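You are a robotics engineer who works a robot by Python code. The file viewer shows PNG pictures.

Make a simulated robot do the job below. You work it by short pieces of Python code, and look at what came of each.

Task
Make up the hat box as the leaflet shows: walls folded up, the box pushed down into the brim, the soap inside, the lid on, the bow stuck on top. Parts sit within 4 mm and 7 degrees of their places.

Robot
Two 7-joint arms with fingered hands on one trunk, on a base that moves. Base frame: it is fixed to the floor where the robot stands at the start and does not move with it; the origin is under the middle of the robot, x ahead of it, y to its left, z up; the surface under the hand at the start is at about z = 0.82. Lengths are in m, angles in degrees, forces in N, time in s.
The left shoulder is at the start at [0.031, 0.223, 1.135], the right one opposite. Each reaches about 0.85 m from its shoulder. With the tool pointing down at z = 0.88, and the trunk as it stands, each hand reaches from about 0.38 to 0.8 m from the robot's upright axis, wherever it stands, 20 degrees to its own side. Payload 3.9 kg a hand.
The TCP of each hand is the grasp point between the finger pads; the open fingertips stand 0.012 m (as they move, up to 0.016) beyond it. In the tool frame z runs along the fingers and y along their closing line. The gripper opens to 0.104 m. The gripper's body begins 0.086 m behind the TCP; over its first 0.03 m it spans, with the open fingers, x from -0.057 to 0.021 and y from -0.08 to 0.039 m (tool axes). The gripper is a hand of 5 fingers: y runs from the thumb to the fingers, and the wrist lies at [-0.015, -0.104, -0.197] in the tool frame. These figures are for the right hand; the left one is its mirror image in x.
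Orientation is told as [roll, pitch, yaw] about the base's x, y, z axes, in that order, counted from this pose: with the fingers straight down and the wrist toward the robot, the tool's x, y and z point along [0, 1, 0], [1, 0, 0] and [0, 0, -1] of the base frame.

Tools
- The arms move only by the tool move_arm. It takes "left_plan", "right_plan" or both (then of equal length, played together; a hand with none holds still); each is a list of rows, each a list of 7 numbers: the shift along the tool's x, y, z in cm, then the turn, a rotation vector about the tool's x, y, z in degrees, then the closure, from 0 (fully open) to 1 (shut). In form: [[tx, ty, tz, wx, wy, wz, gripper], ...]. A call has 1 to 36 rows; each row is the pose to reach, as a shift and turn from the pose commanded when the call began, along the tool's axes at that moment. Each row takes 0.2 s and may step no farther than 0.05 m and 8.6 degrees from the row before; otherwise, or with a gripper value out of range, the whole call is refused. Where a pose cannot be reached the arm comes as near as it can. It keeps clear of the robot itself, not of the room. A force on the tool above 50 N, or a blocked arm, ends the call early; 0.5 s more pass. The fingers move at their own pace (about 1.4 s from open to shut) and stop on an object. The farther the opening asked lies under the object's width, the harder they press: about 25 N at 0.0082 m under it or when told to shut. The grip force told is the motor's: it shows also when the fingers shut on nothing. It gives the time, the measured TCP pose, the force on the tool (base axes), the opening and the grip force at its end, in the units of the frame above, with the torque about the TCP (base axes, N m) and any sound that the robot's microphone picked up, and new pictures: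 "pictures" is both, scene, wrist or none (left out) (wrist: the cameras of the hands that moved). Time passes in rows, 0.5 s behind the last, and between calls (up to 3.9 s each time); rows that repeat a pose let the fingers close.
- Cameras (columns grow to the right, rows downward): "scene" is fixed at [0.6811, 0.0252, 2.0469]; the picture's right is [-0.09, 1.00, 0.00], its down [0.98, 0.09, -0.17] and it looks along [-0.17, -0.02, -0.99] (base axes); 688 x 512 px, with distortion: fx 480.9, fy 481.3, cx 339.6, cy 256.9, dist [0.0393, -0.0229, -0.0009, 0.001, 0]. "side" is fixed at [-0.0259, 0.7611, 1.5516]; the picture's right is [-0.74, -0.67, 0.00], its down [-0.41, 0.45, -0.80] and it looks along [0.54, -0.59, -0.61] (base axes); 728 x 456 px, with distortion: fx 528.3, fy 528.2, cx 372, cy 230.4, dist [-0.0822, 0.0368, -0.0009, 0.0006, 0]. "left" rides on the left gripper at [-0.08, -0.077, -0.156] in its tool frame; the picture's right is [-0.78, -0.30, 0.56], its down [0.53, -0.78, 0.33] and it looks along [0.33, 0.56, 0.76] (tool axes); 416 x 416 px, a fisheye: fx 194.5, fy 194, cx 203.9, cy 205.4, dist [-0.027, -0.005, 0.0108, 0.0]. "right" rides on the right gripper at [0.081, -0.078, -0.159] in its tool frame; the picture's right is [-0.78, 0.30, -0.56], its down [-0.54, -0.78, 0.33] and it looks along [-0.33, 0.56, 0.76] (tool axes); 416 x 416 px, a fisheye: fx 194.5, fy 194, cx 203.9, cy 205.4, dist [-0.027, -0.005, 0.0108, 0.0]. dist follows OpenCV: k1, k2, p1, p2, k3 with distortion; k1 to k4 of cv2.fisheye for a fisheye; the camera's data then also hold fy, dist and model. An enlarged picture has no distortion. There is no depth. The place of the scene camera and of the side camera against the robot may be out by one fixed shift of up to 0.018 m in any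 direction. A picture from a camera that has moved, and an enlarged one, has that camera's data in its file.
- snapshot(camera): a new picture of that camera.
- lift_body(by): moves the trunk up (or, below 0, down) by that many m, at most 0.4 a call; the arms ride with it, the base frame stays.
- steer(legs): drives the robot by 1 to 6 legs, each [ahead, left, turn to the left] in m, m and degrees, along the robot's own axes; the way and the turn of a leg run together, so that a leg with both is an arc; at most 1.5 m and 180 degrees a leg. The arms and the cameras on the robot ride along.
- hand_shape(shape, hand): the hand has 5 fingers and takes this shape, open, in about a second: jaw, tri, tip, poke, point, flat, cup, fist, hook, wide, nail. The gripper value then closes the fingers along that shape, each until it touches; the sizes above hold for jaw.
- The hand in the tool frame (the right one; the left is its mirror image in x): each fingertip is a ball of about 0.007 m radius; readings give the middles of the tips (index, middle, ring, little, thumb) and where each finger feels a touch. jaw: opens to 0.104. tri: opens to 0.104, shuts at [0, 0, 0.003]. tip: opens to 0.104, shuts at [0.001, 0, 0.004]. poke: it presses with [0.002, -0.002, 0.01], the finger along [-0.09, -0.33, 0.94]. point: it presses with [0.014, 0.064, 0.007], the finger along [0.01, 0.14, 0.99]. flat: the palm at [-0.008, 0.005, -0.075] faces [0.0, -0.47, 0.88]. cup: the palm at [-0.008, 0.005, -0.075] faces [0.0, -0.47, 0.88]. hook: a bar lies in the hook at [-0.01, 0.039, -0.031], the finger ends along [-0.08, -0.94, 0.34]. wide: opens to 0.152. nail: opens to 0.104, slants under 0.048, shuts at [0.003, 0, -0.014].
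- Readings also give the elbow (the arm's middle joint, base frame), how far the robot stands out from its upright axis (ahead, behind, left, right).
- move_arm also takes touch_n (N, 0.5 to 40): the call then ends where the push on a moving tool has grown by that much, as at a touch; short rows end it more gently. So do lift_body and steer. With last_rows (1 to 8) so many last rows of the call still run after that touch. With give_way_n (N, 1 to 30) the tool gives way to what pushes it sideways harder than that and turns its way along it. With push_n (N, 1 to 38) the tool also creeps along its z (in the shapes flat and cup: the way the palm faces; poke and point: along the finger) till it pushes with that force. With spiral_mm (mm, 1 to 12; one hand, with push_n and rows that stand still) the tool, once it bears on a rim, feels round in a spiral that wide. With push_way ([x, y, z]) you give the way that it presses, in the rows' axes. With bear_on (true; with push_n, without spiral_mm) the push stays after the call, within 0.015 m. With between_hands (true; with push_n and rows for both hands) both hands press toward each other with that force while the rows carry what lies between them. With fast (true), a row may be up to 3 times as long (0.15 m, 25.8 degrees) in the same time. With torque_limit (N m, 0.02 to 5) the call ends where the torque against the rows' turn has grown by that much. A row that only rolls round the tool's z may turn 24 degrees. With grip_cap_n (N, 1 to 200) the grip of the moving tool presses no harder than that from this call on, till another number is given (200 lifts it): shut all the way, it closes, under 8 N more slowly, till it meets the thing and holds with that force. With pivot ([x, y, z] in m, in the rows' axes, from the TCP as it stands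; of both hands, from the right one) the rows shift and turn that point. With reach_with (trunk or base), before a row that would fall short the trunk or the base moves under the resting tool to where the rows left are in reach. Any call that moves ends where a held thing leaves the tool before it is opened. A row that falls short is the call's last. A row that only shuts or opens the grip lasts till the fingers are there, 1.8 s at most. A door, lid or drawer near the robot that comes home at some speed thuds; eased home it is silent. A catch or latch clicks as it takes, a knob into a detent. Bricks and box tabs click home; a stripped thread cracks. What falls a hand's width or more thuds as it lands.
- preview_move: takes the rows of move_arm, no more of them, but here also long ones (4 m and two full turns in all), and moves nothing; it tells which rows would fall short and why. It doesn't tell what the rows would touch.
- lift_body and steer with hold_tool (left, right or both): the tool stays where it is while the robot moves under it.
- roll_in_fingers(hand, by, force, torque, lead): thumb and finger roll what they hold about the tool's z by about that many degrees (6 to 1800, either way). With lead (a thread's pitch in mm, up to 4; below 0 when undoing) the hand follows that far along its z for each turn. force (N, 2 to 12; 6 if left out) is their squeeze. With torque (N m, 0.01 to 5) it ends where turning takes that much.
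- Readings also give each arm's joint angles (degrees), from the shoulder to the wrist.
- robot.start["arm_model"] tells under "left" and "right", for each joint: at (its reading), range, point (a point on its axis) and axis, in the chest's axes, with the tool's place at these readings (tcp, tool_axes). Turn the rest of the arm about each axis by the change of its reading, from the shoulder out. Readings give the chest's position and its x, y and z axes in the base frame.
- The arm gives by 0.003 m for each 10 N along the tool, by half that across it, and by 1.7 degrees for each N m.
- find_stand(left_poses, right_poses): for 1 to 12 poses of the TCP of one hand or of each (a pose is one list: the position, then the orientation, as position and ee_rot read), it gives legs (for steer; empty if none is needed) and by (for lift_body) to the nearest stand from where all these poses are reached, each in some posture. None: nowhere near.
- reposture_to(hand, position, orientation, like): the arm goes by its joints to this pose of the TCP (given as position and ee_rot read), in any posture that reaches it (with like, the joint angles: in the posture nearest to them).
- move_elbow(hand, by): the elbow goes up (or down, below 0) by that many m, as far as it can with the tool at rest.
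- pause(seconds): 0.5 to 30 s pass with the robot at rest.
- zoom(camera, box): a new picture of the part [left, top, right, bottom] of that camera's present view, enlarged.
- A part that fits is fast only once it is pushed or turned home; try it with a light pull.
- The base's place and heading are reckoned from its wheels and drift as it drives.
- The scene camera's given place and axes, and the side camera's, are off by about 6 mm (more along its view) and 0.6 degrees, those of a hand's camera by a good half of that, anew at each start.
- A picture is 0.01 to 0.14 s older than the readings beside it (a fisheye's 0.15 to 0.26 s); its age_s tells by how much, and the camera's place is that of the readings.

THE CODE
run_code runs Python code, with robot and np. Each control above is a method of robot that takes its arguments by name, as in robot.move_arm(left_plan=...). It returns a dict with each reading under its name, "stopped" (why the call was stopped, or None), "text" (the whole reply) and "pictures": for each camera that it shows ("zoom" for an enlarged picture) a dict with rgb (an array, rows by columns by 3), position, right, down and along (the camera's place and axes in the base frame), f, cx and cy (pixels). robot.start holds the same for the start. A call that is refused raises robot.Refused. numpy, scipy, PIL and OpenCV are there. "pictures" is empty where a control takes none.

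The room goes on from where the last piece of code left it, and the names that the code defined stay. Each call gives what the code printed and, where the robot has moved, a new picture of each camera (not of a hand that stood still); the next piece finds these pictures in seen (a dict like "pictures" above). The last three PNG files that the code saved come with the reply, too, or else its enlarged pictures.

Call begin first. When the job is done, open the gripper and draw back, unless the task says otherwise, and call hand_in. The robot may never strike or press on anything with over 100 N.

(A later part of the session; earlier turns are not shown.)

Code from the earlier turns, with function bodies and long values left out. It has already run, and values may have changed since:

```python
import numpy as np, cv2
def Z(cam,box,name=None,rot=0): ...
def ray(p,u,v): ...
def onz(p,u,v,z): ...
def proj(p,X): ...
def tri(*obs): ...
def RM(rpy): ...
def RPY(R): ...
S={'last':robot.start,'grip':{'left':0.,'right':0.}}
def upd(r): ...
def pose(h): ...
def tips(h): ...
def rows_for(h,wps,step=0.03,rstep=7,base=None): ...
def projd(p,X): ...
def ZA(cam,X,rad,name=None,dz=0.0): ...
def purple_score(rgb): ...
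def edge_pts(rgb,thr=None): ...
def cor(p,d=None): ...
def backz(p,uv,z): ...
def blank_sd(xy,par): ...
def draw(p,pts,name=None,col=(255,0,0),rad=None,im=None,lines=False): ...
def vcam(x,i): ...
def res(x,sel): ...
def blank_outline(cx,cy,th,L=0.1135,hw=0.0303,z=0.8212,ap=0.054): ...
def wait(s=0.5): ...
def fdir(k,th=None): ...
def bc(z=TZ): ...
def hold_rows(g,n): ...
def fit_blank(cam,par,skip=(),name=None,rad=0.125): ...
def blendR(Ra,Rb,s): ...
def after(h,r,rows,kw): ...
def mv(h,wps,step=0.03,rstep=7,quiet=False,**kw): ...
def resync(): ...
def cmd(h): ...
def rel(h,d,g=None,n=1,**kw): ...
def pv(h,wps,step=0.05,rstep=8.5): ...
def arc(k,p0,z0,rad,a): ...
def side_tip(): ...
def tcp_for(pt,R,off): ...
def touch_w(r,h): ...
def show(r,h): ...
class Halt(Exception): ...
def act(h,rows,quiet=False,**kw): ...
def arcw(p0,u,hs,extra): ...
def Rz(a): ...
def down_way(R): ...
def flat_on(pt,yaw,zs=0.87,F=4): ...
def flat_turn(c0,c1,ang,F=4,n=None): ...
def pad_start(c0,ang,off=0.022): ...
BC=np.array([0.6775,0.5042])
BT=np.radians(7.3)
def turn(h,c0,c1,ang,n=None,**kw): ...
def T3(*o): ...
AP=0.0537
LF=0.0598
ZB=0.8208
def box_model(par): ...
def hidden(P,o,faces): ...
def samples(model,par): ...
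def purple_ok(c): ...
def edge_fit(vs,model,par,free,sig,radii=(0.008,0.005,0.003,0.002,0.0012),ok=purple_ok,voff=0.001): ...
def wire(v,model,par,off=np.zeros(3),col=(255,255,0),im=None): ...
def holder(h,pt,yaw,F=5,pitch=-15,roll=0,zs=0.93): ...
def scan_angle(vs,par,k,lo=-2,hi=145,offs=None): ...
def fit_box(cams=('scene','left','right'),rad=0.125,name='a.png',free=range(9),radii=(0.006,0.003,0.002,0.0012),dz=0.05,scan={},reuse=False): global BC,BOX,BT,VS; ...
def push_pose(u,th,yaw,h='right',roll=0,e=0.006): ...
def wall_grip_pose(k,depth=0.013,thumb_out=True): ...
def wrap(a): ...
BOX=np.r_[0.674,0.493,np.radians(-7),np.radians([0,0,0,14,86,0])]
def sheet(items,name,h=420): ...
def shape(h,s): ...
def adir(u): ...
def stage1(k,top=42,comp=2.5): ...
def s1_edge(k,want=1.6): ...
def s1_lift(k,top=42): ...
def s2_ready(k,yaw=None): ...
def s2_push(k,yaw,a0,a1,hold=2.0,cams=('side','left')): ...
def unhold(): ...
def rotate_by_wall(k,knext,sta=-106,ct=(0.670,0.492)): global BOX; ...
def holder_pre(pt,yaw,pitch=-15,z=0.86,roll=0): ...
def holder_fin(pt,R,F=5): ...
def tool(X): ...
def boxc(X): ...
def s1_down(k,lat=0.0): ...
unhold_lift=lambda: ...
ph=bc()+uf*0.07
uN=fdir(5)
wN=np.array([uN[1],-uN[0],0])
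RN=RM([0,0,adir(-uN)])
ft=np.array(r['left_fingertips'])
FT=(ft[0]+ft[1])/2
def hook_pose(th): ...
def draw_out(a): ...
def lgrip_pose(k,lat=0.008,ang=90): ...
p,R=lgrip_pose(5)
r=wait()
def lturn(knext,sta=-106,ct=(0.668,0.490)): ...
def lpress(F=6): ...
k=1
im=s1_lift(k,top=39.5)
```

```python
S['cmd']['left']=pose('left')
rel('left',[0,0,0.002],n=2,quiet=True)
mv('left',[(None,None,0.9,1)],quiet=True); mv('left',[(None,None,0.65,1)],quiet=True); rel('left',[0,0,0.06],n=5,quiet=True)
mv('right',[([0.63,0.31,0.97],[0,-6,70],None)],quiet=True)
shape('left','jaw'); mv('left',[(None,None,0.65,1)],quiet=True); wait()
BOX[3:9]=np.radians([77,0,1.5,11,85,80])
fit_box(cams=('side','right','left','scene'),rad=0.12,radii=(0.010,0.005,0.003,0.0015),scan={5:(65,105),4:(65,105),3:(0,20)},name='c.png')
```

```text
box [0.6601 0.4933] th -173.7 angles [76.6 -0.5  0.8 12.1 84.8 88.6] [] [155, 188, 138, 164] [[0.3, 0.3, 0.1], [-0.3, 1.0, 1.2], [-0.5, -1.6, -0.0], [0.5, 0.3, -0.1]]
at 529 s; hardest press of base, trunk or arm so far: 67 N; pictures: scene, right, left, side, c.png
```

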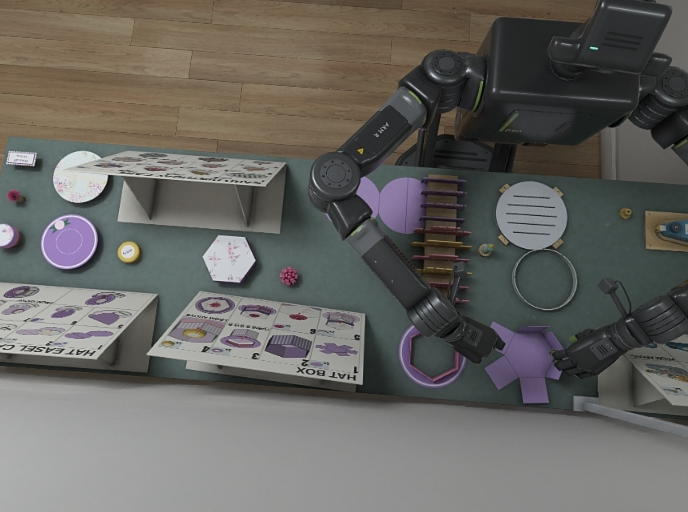

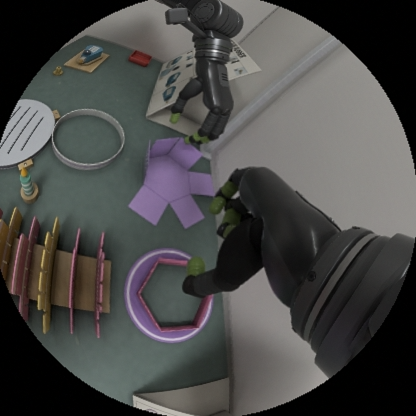

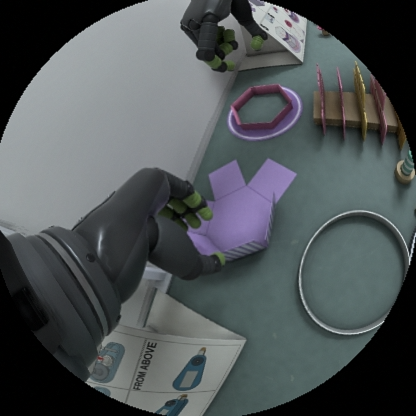

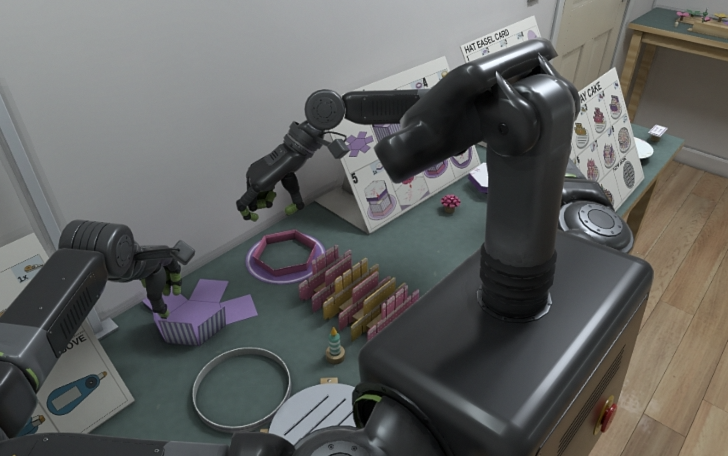

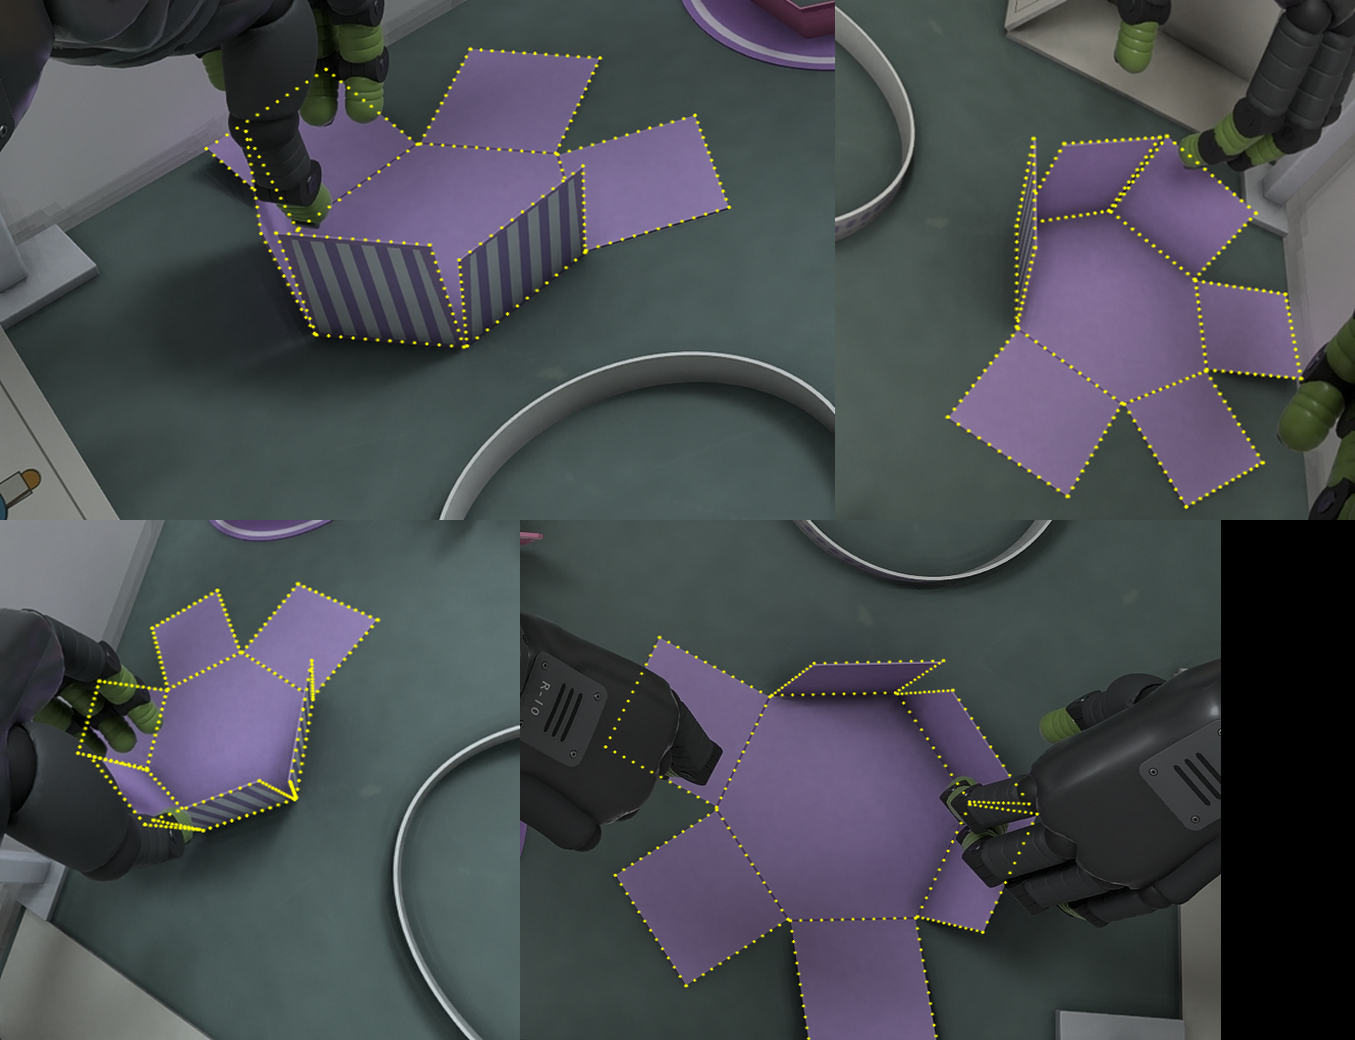

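```python
names=[n for n,v in globals().items() if callable(v) and getattr(v,'__module__',None) in (None,'__main__','builtins',globals().get('__name__')) and hasattr(v,'__code__')]
print(names)
print(BOX)
r=robot.snapshot(camera='scene')
r=robot.snapshot(camera='side')
```

```text
['Z', 'ray', 'onz', 'proj', 'tri', 'RM', 'RPY', 'upd', 'pose', 'tips', 'show', 'rows_for', 'mv', 'pv', 'projd', 'ZA', 'purple_score', 'edge_pts', 'cor', 'backz', 'blank_sd', 'res', 'draw', 'vcam', 'blank_outline', 'wait', 'fdir', 'bc', 'sheet', 'hold_rows', 'act', 'fit_blank', 'blendR', 'after', 'resync', 'cmd', 'rel', 'arc', 'side_tip', 'tcp_for', 'touch_w', 'arcw', 'Rz', 'down_way', 'flat_on', 'flat_turn', 'pad_start', 'turn', 'T3', 'box_model', 'hidden', 'samples', 'purple_ok', 'edge_fit', 'wire', 'fit_box', 'holder', 'push_pose', 'scan_angle', 'wall_grip_pose', 'wrap', 'shape', 'adir', 'stage1', 's1_down', 's1_edge', 's1_lift', 's2_ready', 's2_push', 'unhold', 'rotate_by_wall', 'holder_pre', 'holder_fin', 'tool', 'boxc', 'unhold_lift', 'hook_pose', 'draw_out', 'lgrip_pose', 'lturn', 'lpress']
Z (cam, box, name=None, rot=0)
ray (p, u, v)
onz (p, u, v, z)
proj (p, X)
tri (*obs)
RM (rpy)
RPY (R)
upd (r)
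pose (h)
tips (h)
show (r, h)
rows_for (h, wps, step=0.03, rstep=7, base=None)
pv (h, wps, step=0.05, rstep=8.5)
projd (p, X)
ZA (cam, X, rad, name=None, dz=0.0)
purple_score (rgb)
edge_pts (rgb, thr=None)
cor (p, d=None)
backz (p, uv, z)
blank_sd (xy, par)
res (x, sel)
draw (p, pts, name=None, col=(255, 0, 0), rad=None, im=None, lines=False)
vcam (x, i)
blank_outline (cx, cy, th, L=0.1135, hw=0.0303, z=0.8212, ap=0.054)
wait (s=0.5)
fdir (k, th=None)
bc (z=0.82)
sheet (items, name, h=420)
hold_rows (g, n)
act (h, rows, quiet=False, **kw)
fit_blank (cam, par, skip=(), name=None, rad=0.125)
blendR (Ra, Rb, s)
after (h, r, rows, kw)
resync ()
cmd (h)
rel (h, d, g=None, n=1, **kw)
arc (k, p0, z0, rad, a)
side_tip ()
tcp_for (pt, R, off)
touch_w (r, h)
arcw (p0, u, hs, extra)
Rz (a)
down_way (R)
flat_on (pt, yaw, zs=0.87, F=4)
flat_turn (c0, c1, ang, F=4, n=None)
pad_start (c0, ang, off=0.022)
turn (h, c0, c1, ang, n=None, **kw)
T3 (*o)
box_model (par)
hidden (P, o, faces)
samples (model, par)
purple_ok (c)
edge_fit (vs, model, par, free, sig, radii=(0.008, 0.005, 0.003, 0.002, 0.0012), ok=<function purple_ok at 0x7f1566dfa980>, voff=0.001)
wire (v, model, par, off=array([0., 0., 0.]), col=(255, 255, 0), im=None)
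fit_box (cams=('scene', 'left', 'right'), rad=0.125, name='a.png', free=range(0, 9), radii=(0.006, 0.003, 0.002, 0.0012), dz=0.05, scan={}, reuse=False)
holder (h, pt, yaw, F=5, pitch=-15, roll=0, zs=0.93)
push_pose (u, th, yaw, h='right', roll=0, e=0.006)
scan_angle (vs, par, k, lo=-2, hi=145, offs=None)
wall_grip_pose (k, depth=0.013, thumb_out=True)
wrap (a)
shape (h, s)
adir (u)
stage1 (k, top=42, comp=2.5)
s1_down (k, lat=0.0)
s1_edge (k, want=1.6)
s1_lift (k, top=42)
s2_ready (k, yaw=None)
s2_push (k, yaw, a0, a1, hold=2.0, cams=('side', 'left'))
unhold ()
rotate_by_wall (k, knext, sta=-106, ct=(0.67, 0.492))
holder_pre (pt, yaw, pitch=-15, z=0.86, roll=0)
holder_fin (pt, R, F=5)
tool (X)
boxc (X)
unhold_lift ()
hook_pose (th)
draw_out (a)
lgrip_pose (k, lat=0.008, ang=90)
lturn (knext, sta=-106, ct=(0.668, 0.49))
lpress (F=6)
[ 0.6601  0.4933 -3.0323  1.3366 -0.008   0.0137  0.2114  1.4792  1.5458]
at 529 s; hardest press of base, trunk or arm so far: 67 N; pictures: none, as the robot has not moved
```

```python
v1=ZA('scene',[0.66,0.49,0.84],0.16)
v2=ZA('side',[0.66,0.49,0.84],0.16)
v3=robot.snapshot(camera='scene')['pictures']['scene']
from PIL import Image
Image.fromarray(v1['rgb']).save('a.png');Image.fromarray(v2['rgb']).save('b.png');Image.fromarray(v3['rgb']).save('c.png')
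```

```text
at 529 s; hardest press of base, trunk or arm so far: 67 N; pictures: a.png, b.png, c.png
```

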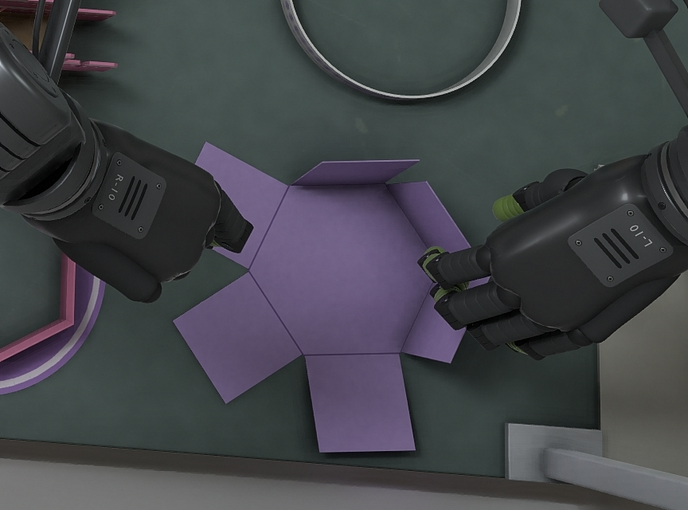

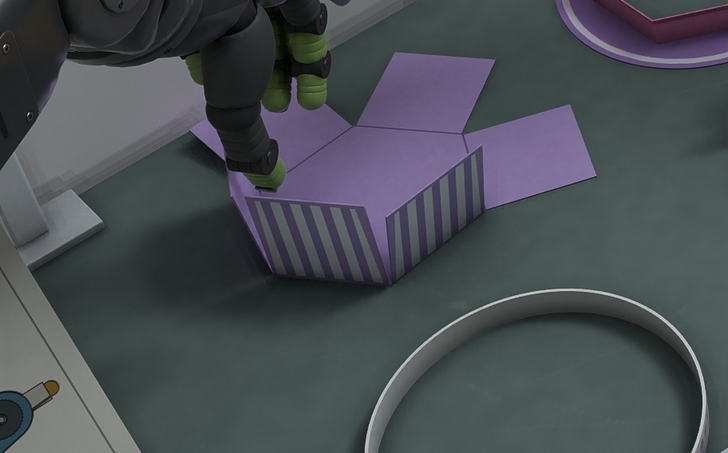

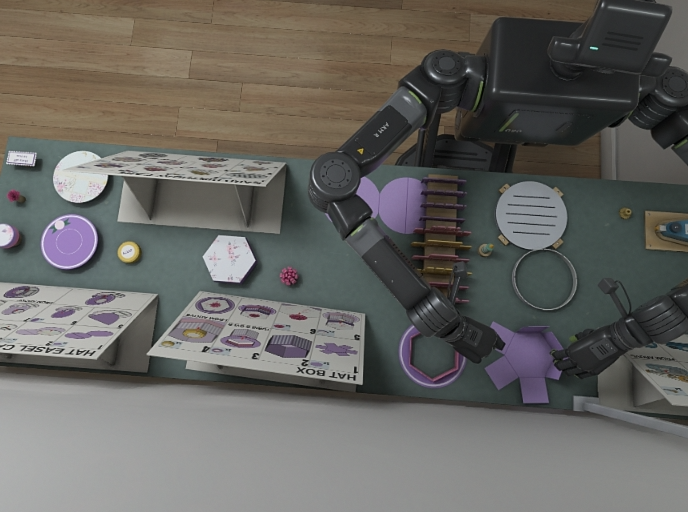

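```python
def strad_pose(k,z,rf=0.024,lat=-0.006,pitch=2,ty=0.054):
    u=fdir(k); R=RM([0,pitch,adir(-u)])
    return tcp_for(bc(z)+u*rf+R[:,0]*lat,R,[0.011,ty,0.011]),R
p,R=strad_pose(5,0.90)
print(p,RPY(R))
mv('left',[(cmd('left')+[0,0,0.01],None,0.1,4)],quiet=True); r=wait(); print(r['left_fingertips'])
r=mv('left',[(p,R,None,4)]); r=wait()
p,R=strad_pose(5,0.835)
r=mv('left',[(p,R,None)],step=0.006,touch_n=2.5); r=wait(); show(r,'left')
print(tips('left'))
sheet([ZA('scene',[0.66,0.49,0.84],0.14),ZA('side',[0.66,0.49,0.84],0.14),ZA('right',[0.66,0.49,0.84],0.1,dz=0.06)],'a.png',520)
```

```text
[0.6005 0.5458 0.9129] [  0.       2.     -53.7379]
[[-0.0056, 0.0524, 0.0036], [0.0108, 0.054, 0.0042], [0.027, 0.0539, 0.0011], [0.0429, 0.0543, -0.0167], [-0.0006, -0.0554, 0.0034]]
left t 531.4 p [0.5999, 0.5448, 0.9119] rot [0.0, 1.9, -53.9] F [0.5, 0.7, 0.1] w 0.0951 gf 0.0 el [0.36 0.87 1.12] 
left t 534.9 p [0.5988, 0.5453, 0.848] rot [-0.1, 1.9, -53.9] F [0.2, -0.6, 0.0] w 0.0951 gf 0.1 el [0.35 0.86 1.09] 
left t 535.4 p [0.5988, 0.5454, 0.8481] rot [-0.2, 2.0, -53.8] F [0.14, -0.22, -0.05] w 0.0951 gf 0.1 el [0.35 0.86 1.09] 
[[0.6251 0.4999 0.8427]
 [0.6393 0.5083 0.842 ]
 [0.6524 0.5179 0.845 ]
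 [0.6659 0.5265 0.8627]
 [0.5655 0.5898 0.8466]]
at 535 s; hardest press of base, trunk or arm so far: 67 N; pictures: scene, left, side, a.png
```

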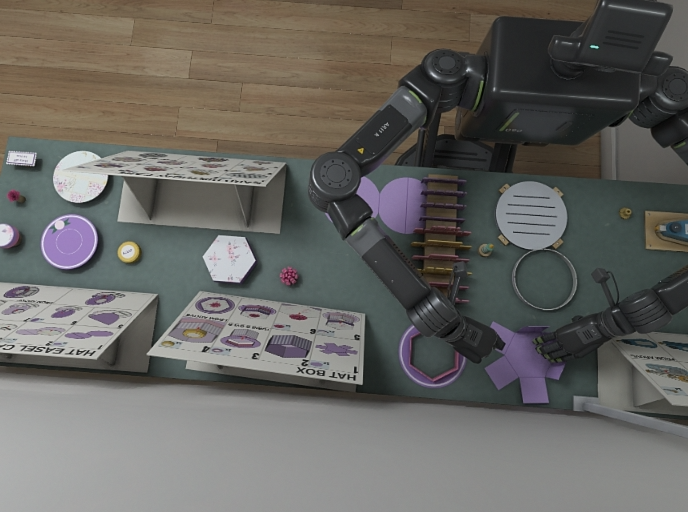

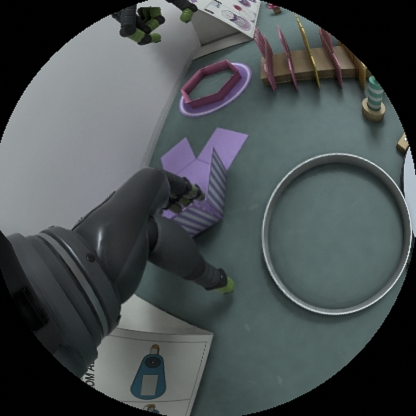

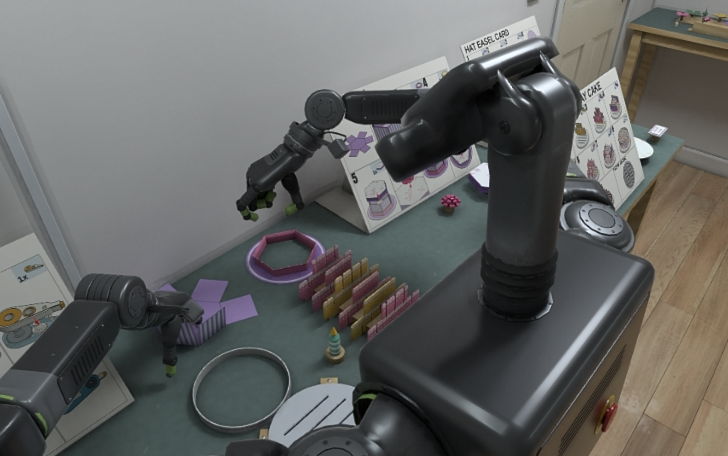

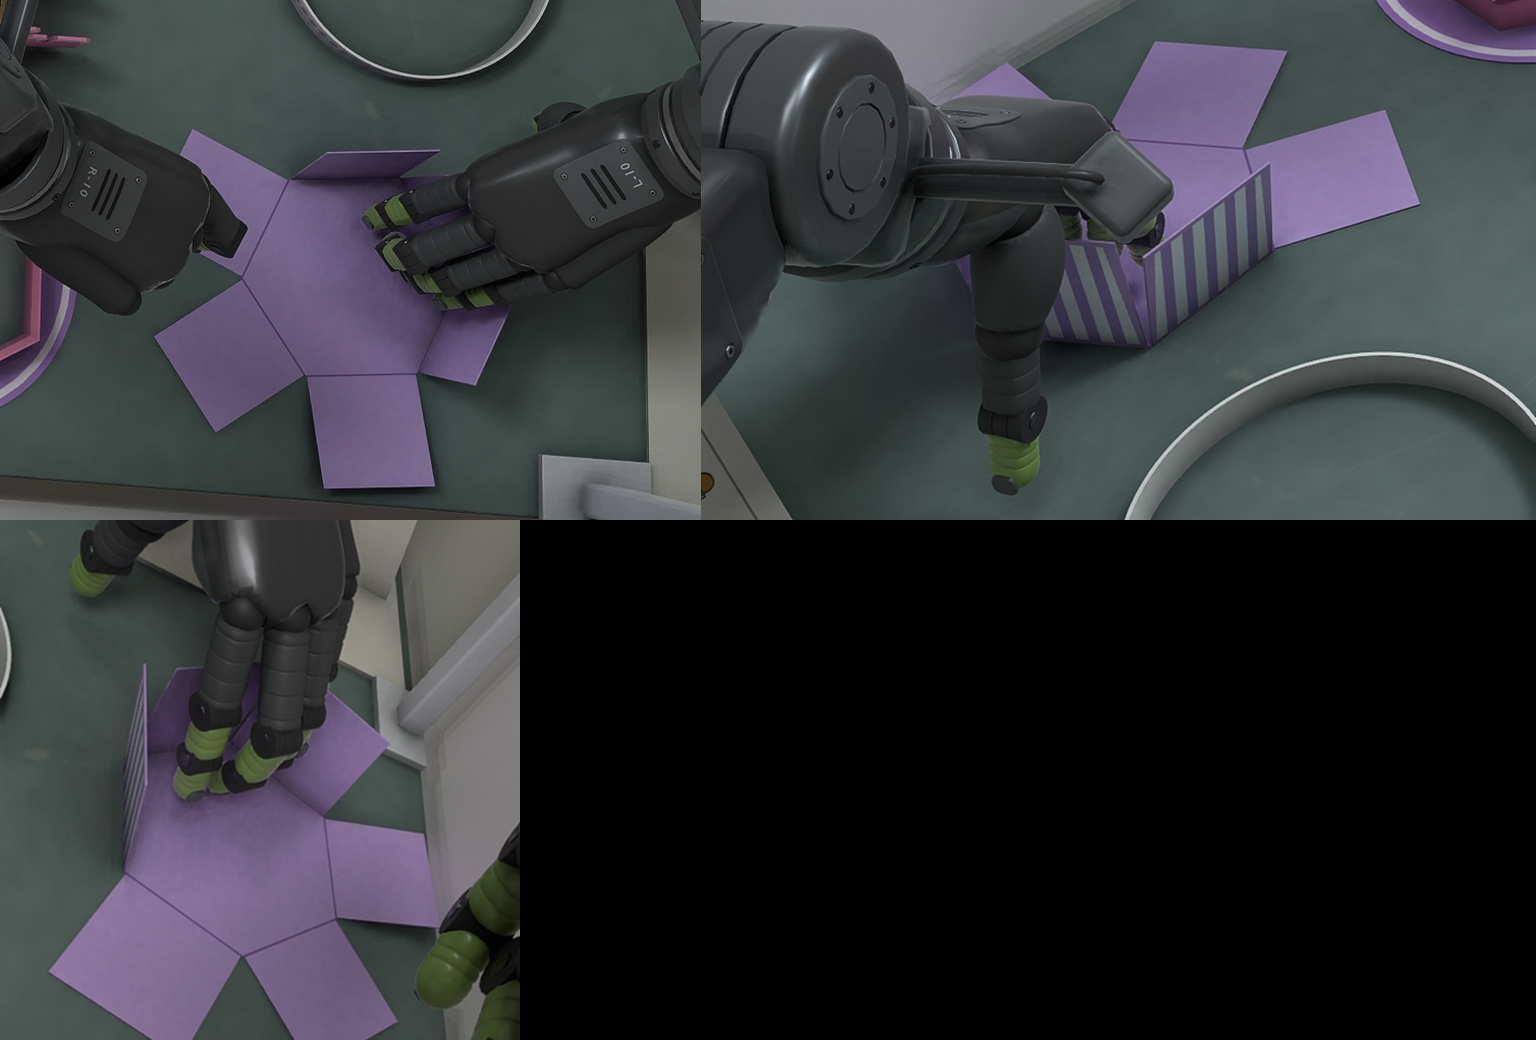

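```python
p,R=strad_pose(5,0.817,rf=0.022)
r=mv('left',[(p,R,None)],step=0.003,touch_n=2.5); r=wait(); show(r,'left'); print(touch_w(r,'left'))
print(tips('left'))
if r['left_position'][2]<0.838:
    r=act('left',hold_rows(0.1,7),push_n=7,push_way=down_way(R),bear_on=True); r=wait(); show(r,'left'); print(tips('left'))
fit_box(cams=('scene','right','side'))
```

```text
left t 537.3 p [0.6015, 0.5441, 0.8345] rot [0.0, 1.8, -53.8] F [-0.3, -0.3, 1.4] w 0.095 gf 0.0 el [0.36 0.86 1.09] | STOP: stopped in row 7 (left hand): the force on the tool changed by as much as was asked; the commanded pose now li
    touch [None, [0.009, 0.0563, 0.0125], None, None, None]
left t 537.9 p [0.6012, 0.5442, 0.8349] rot [0.0, 2.0, -53.8] F [-0.11, -0.28, 0.68] w 0.095 gf 0.1 el [0.36 0.86 1.09] 
    touch [None, [0.0083, 0.0564, 0.012], None, None, None]
[None, array([0.6409, 0.504 , 0.8209]), None, None, None]
[[0.6275 0.4987 0.8295]
 [0.6413 0.5072 0.8286]
 [0.6548 0.5167 0.8319]
 [0.6682 0.5253 0.8497]
 [0.5679 0.5886 0.8334]]
left t 539.5 p [0.6013, 0.5441, 0.8331] rot [0.2, 1.2, -53.7] F [-0.62, 0.35, 5.45] w 0.0943 gf 0.1 el [0.36 0.86 1.08] 
    touch [None, [0.0096, 0.0558, 0.0112], None, None, None]
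left t 540.1 p [0.6014, 0.5442, 0.8332] rot [0.2, 1.2, -53.7] F [-0.19, 0.55, 6.54] w 0.0944 gf 0.1 el [0.36 0.86 1.08] 
    touch [None, [0.0089, 0.0554, 0.0106], None, None, None]
[[0.6279 0.4987 0.8285]
 [0.6425 0.5072 0.8285]
 [0.6551 0.5168 0.8311]
 [0.6683 0.5255 0.8489]
 [0.5681 0.5885 0.831 ]]
box [0.6605 0.4935] th -174.0 angles [76.6 -0.4  0.8 11.7 84.5 88.5] [] [163, 157, 116] [[0.4, -0.3, -0.3], [-0.5, 0.6, -0.5], [0.0, -0.3, 0.3]]
at 540 s; hardest press of base, trunk or arm so far: 67 N; pictures: scene, left, side, a.png
```

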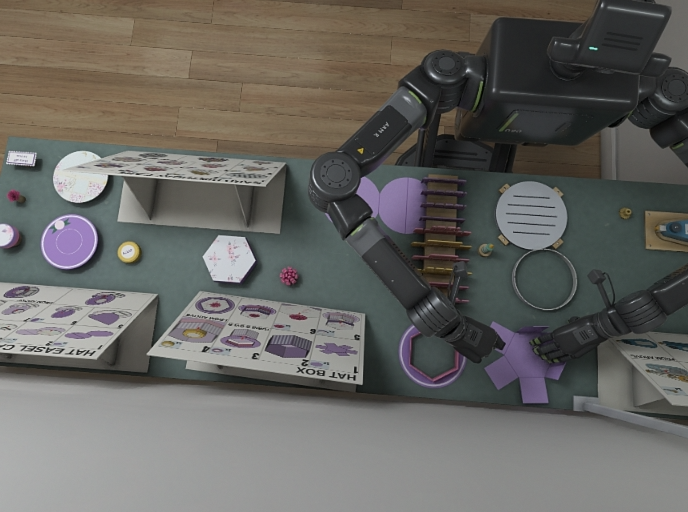

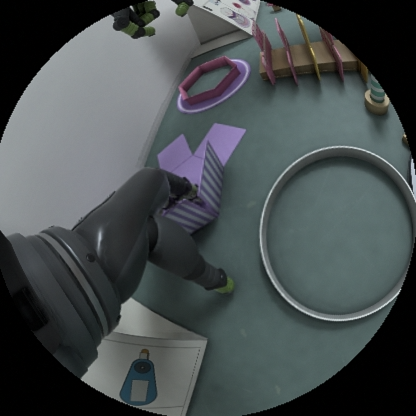

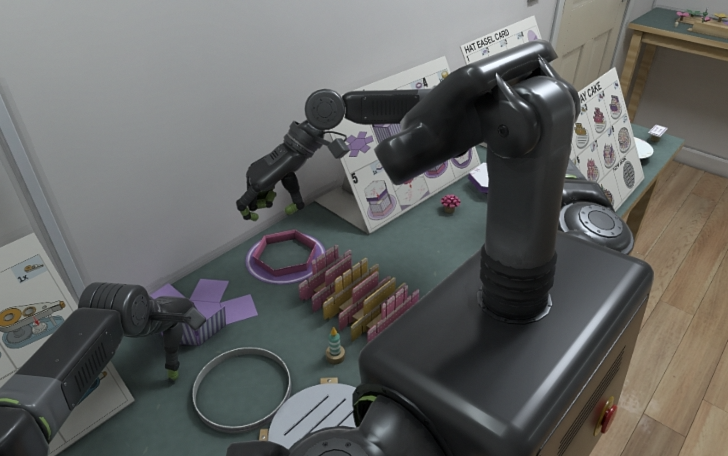

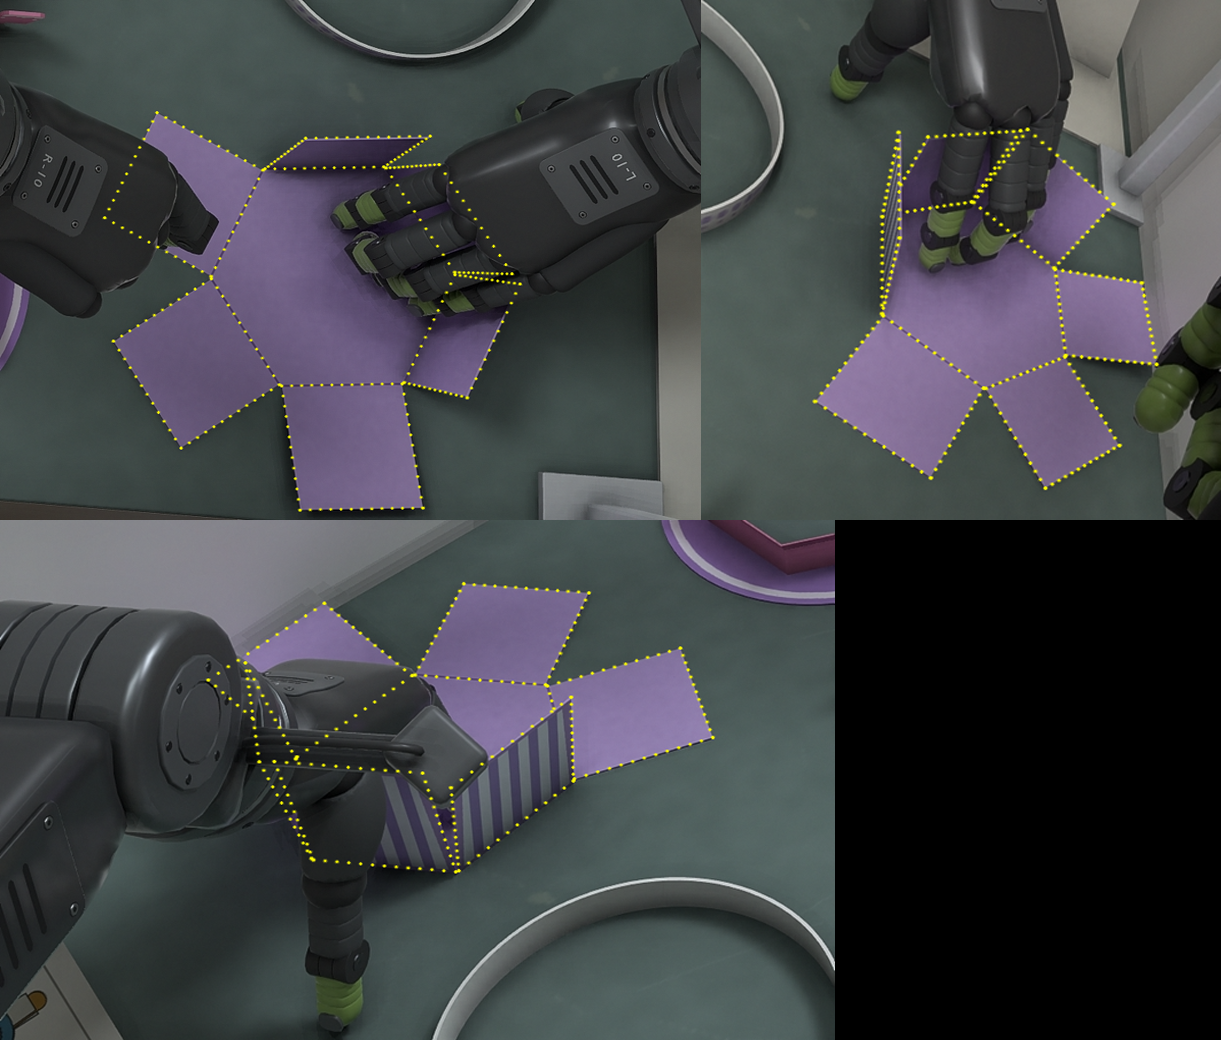

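```python
r=act('left',hold_rows(0.1,5),push_n=9,push_way=down_way(R),bear_on=True)
s1_down(1,lat=-0.012)
s1_edge(1,want=2.0)
show(S['last'],'left')
fit_box(cams=('scene','right','side'),free=[0,1,2])
```

```text
left t 541.6 p [0.6015, 0.5439, 0.8329] rot [0.4, 0.9, -53.9] F [-0.98, 1.03, 8.78] w 0.0945 gf 0.0 el [0.36 0.86 1.08] 
    touch [None, [0.0081, 0.0563, 0.0109], None, None, None]
down [None, None, None, None, array([0.6033, 0.3893, 0.8209])] [0.0, -0.0328, -0.0123]
radial 0.1183 push -0.35 Fz 2.11 [None, None, None, None, [-0.0029, -0.0282, -0.0051]]
radial 0.1150 push 0.18 Fz 1.89 [None, None, None, None, [-0.0036, -0.0285, -0.0051]]
radial 0.1142 push 0.86 Fz 2.84 [None, None, None, None, [-0.003, -0.0285, -0.0035]]
radial 0.1132 push 2.33 Fz 2.96 [None, None, None, None, [-0.0033, -0.028, -0.0047]]
left t 553.3 p [0.6044, 0.5437, 0.833] rot [0.3, 0.7, -53.8] F [-0.46, 0.41, 9.02] w 0.0942 gf 0.1 el [0.36 0.86 1.08] 
    touch [None, [0.008, 0.0559, 0.0111], None, None, None]
box [0.6613 0.4932] th -174.3 angles [76.6 -0.4  0.8 11.7 84.5 88.5] [] [128, 51, 88] [[0.8, -0.0, -0.1], [-1.1, 0.1, -0.8], [0.4, -0.0, 0.4]]
at 553 s; hardest press of base, trunk or arm so far: 67 N; pictures: scene, right, side, a.png
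```

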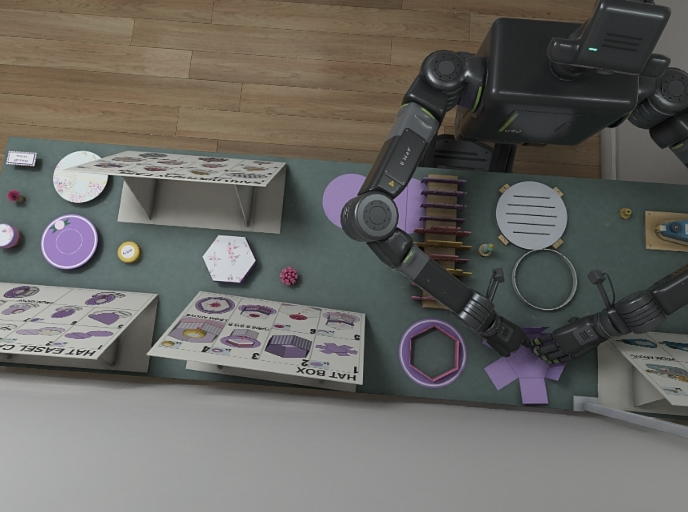

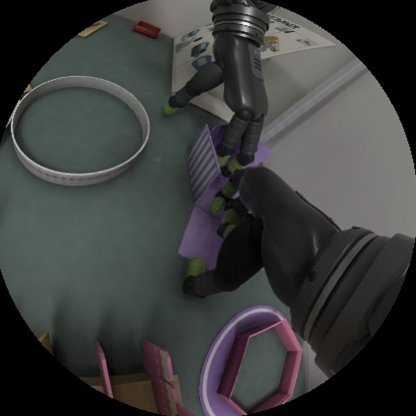

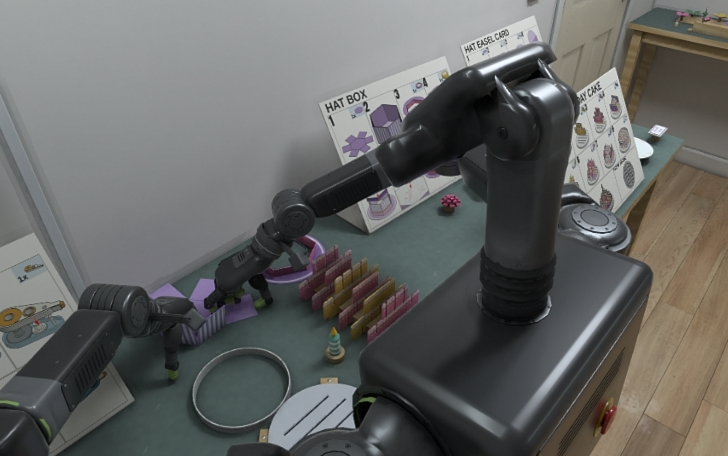

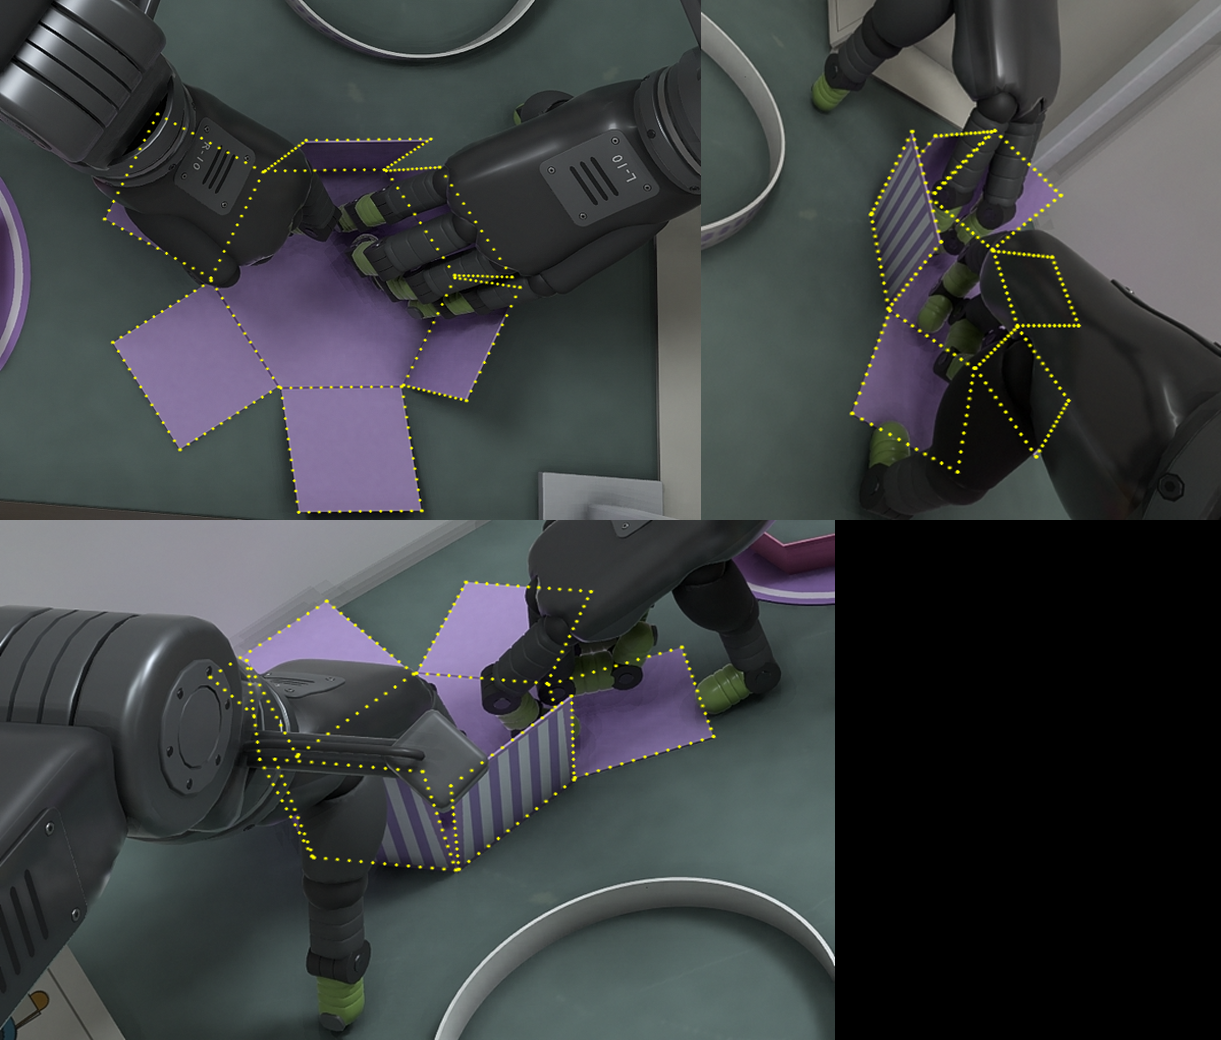

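```python
u=fdir(1); P0=cmd('right'); hs=np.arange(1,11)*0.001
r=mv('right',arcw(P0,u,hs,np.linspace(0.0005,0.002,10))); r=wait(); show(r,'right'); show(r,'left')
print('push',np.array(r['right_mean force'])@u)
BOX[4]=np.radians(9)
fit_box(cams=('scene','right','side'),free=[0,1,2,4],scan={1:(-2,20)})
```

```text
right t 555.8 p [0.6151, 0.4233, 0.827] rot [0.1, -6.0, 66.0] F [-0.5, -4.1, 0.2] w 0.0496 gf 0.0 el [0.42 0.06 1.11] 
    touch [None, None, None, None, [-0.0026, -0.0296, -0.0037]]
right t 556.3 p [0.6151, 0.4236, 0.8271] rot [0.1, -6.0, 66.0] F [-0.94, -4.31, 0.62] w 0.0496 gf 0.0 el [0.42 0.06 1.11] 
    touch [None, None, None, None, [-0.0032, -0.0291, -0.0057]]
left t 556.3 p [0.6055, 0.5458, 0.8331] rot [0.6, 0.8, -53.4] F [1.3, 2.6, 8.91] w 0.0943 gf 0.1 el [0.36 0.86 1.08] 
    touch [None, [0.0077, 0.055, 0.0115], None, None, None]
push 4.315401572195354
box [0.6622 0.4953] th -174.0 angles [76.6  7.3  0.8 11.7 84.5 88.5] [] [132, 51, 91] [[0.6, -0.1, -0.2], [-0.8, 0.3, -0.6], [0.2, -0.1, 0.4]]
at 556 s; hardest press of base, trunk or arm so far: 67 N; pictures: scene, right, side, a.png
```

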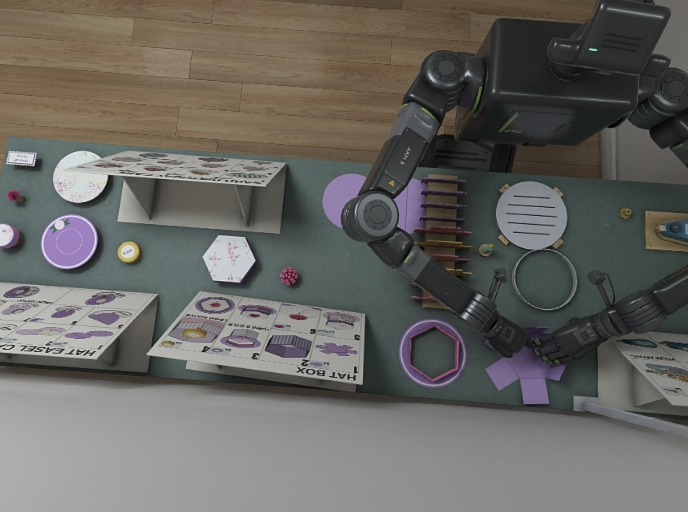

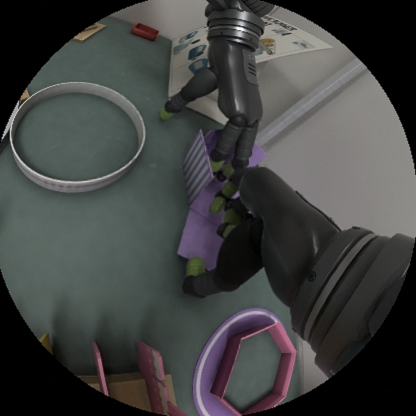

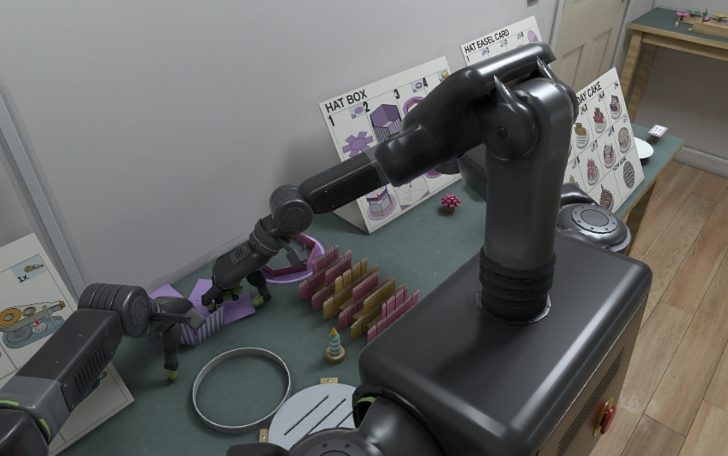

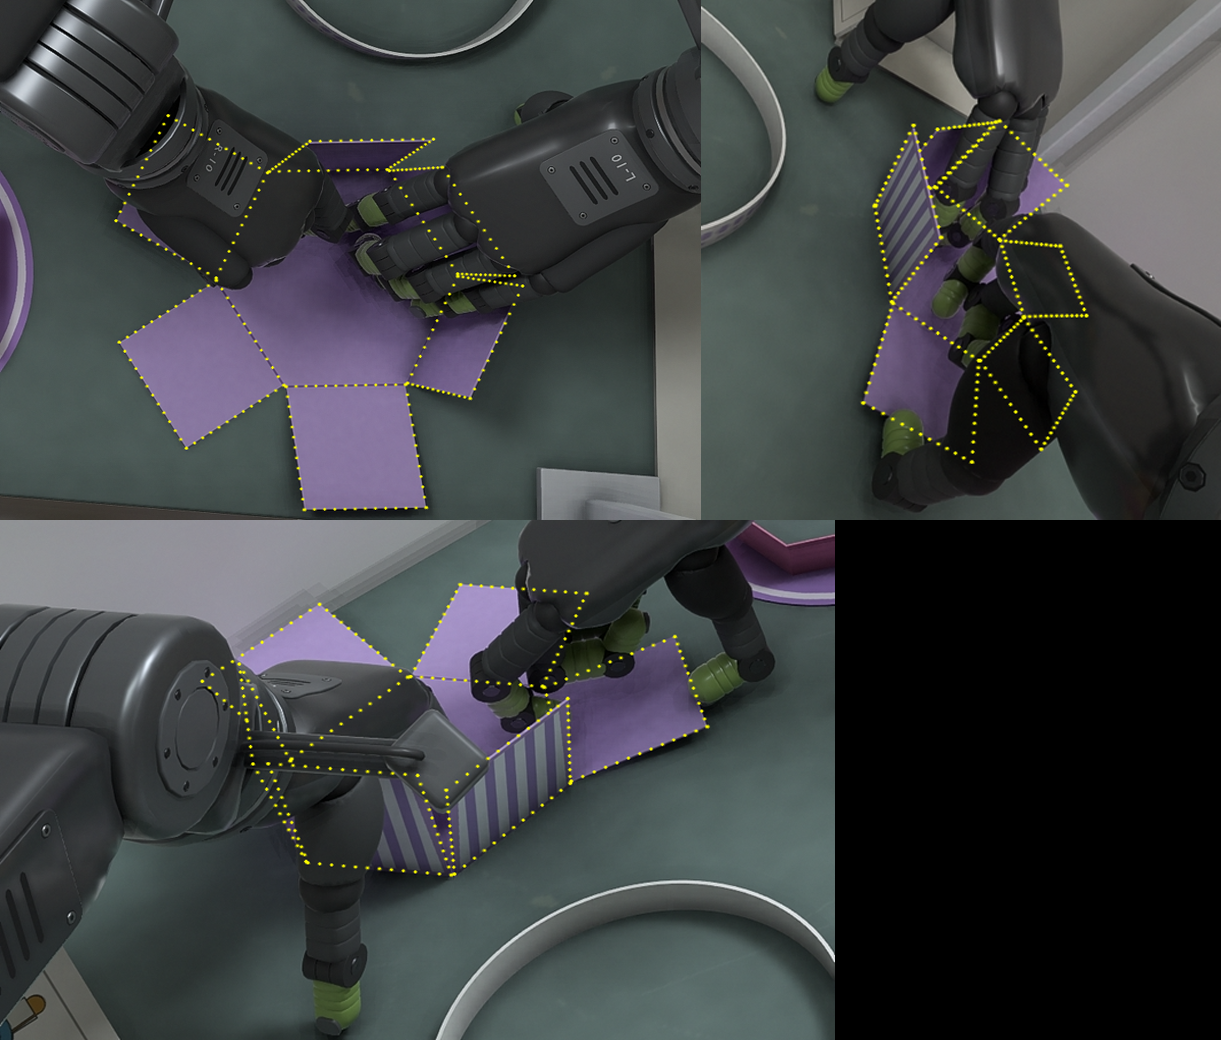

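```python
hs=LF*np.sin(np.radians(np.arange(12,44.1,2.5)))
W=arcw(P0+[0,0,0.0015],u,hs,np.linspace(0.002,0.0012,len(hs)))
r=mv('right',W); r=wait(1.5); show(r,'right'); show(r,'left')
im=ZA('side',bc()+u*0.07,0.07,dz=0.05)
r=mv('right',[(cmd('right')+u*0.012+[0,0,0.012],None,None,4),(cmd('right')+u*0.03+[0,0,0.06],None,None,2)],quiet=True); wait()
BOX[4]=np.radians(18)
fit_box(cams=('scene','right','side'),free=[0,1,2,4],scan={1:(-2,40)},name='b.png')
sheet([im],'a.png',400)
```

```text
right t 559.3 p [0.6231, 0.4368, 0.8585] rot [0.0, -6.2, 66.1] F [-0.2, -0.6, 0.0] w 0.0497 gf 0.1 el [0.42 0.07 1.12] 
right t 560.8 p [0.6229, 0.4364, 0.8585] rot [0.0, -6.2, 66.1] F [-0.01, -0.22, 0.09] w 0.0497 gf 0.1 el [0.42 0.07 1.12] 
    touch [None, None, None, None, [0.0019, -0.0281, -0.0073]]
left t 560.8 p [0.6032, 0.5445, 0.8343] rot [0.4, 0.6, -53.7] F [0.33, 0.95, 8.56] w 0.095 gf 0.1 el [0.36 0.86 1.08] 
    touch [None, [0.008, 0.0572, 0.0123], None, None, None]
box [0.6603 0.4935] th -174.2 angles [76.6 22.   0.8 11.7 84.5 88.5] [] [132, 104, 112] [[1.2, -0.4, -0.1], [-1.5, 0.5, -1.1], [0.4, -0.1, 0.7]]
at 563 s; hardest press of base, trunk or arm so far: 67 N; pictures: scene, right, side, b.png, a.png
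```

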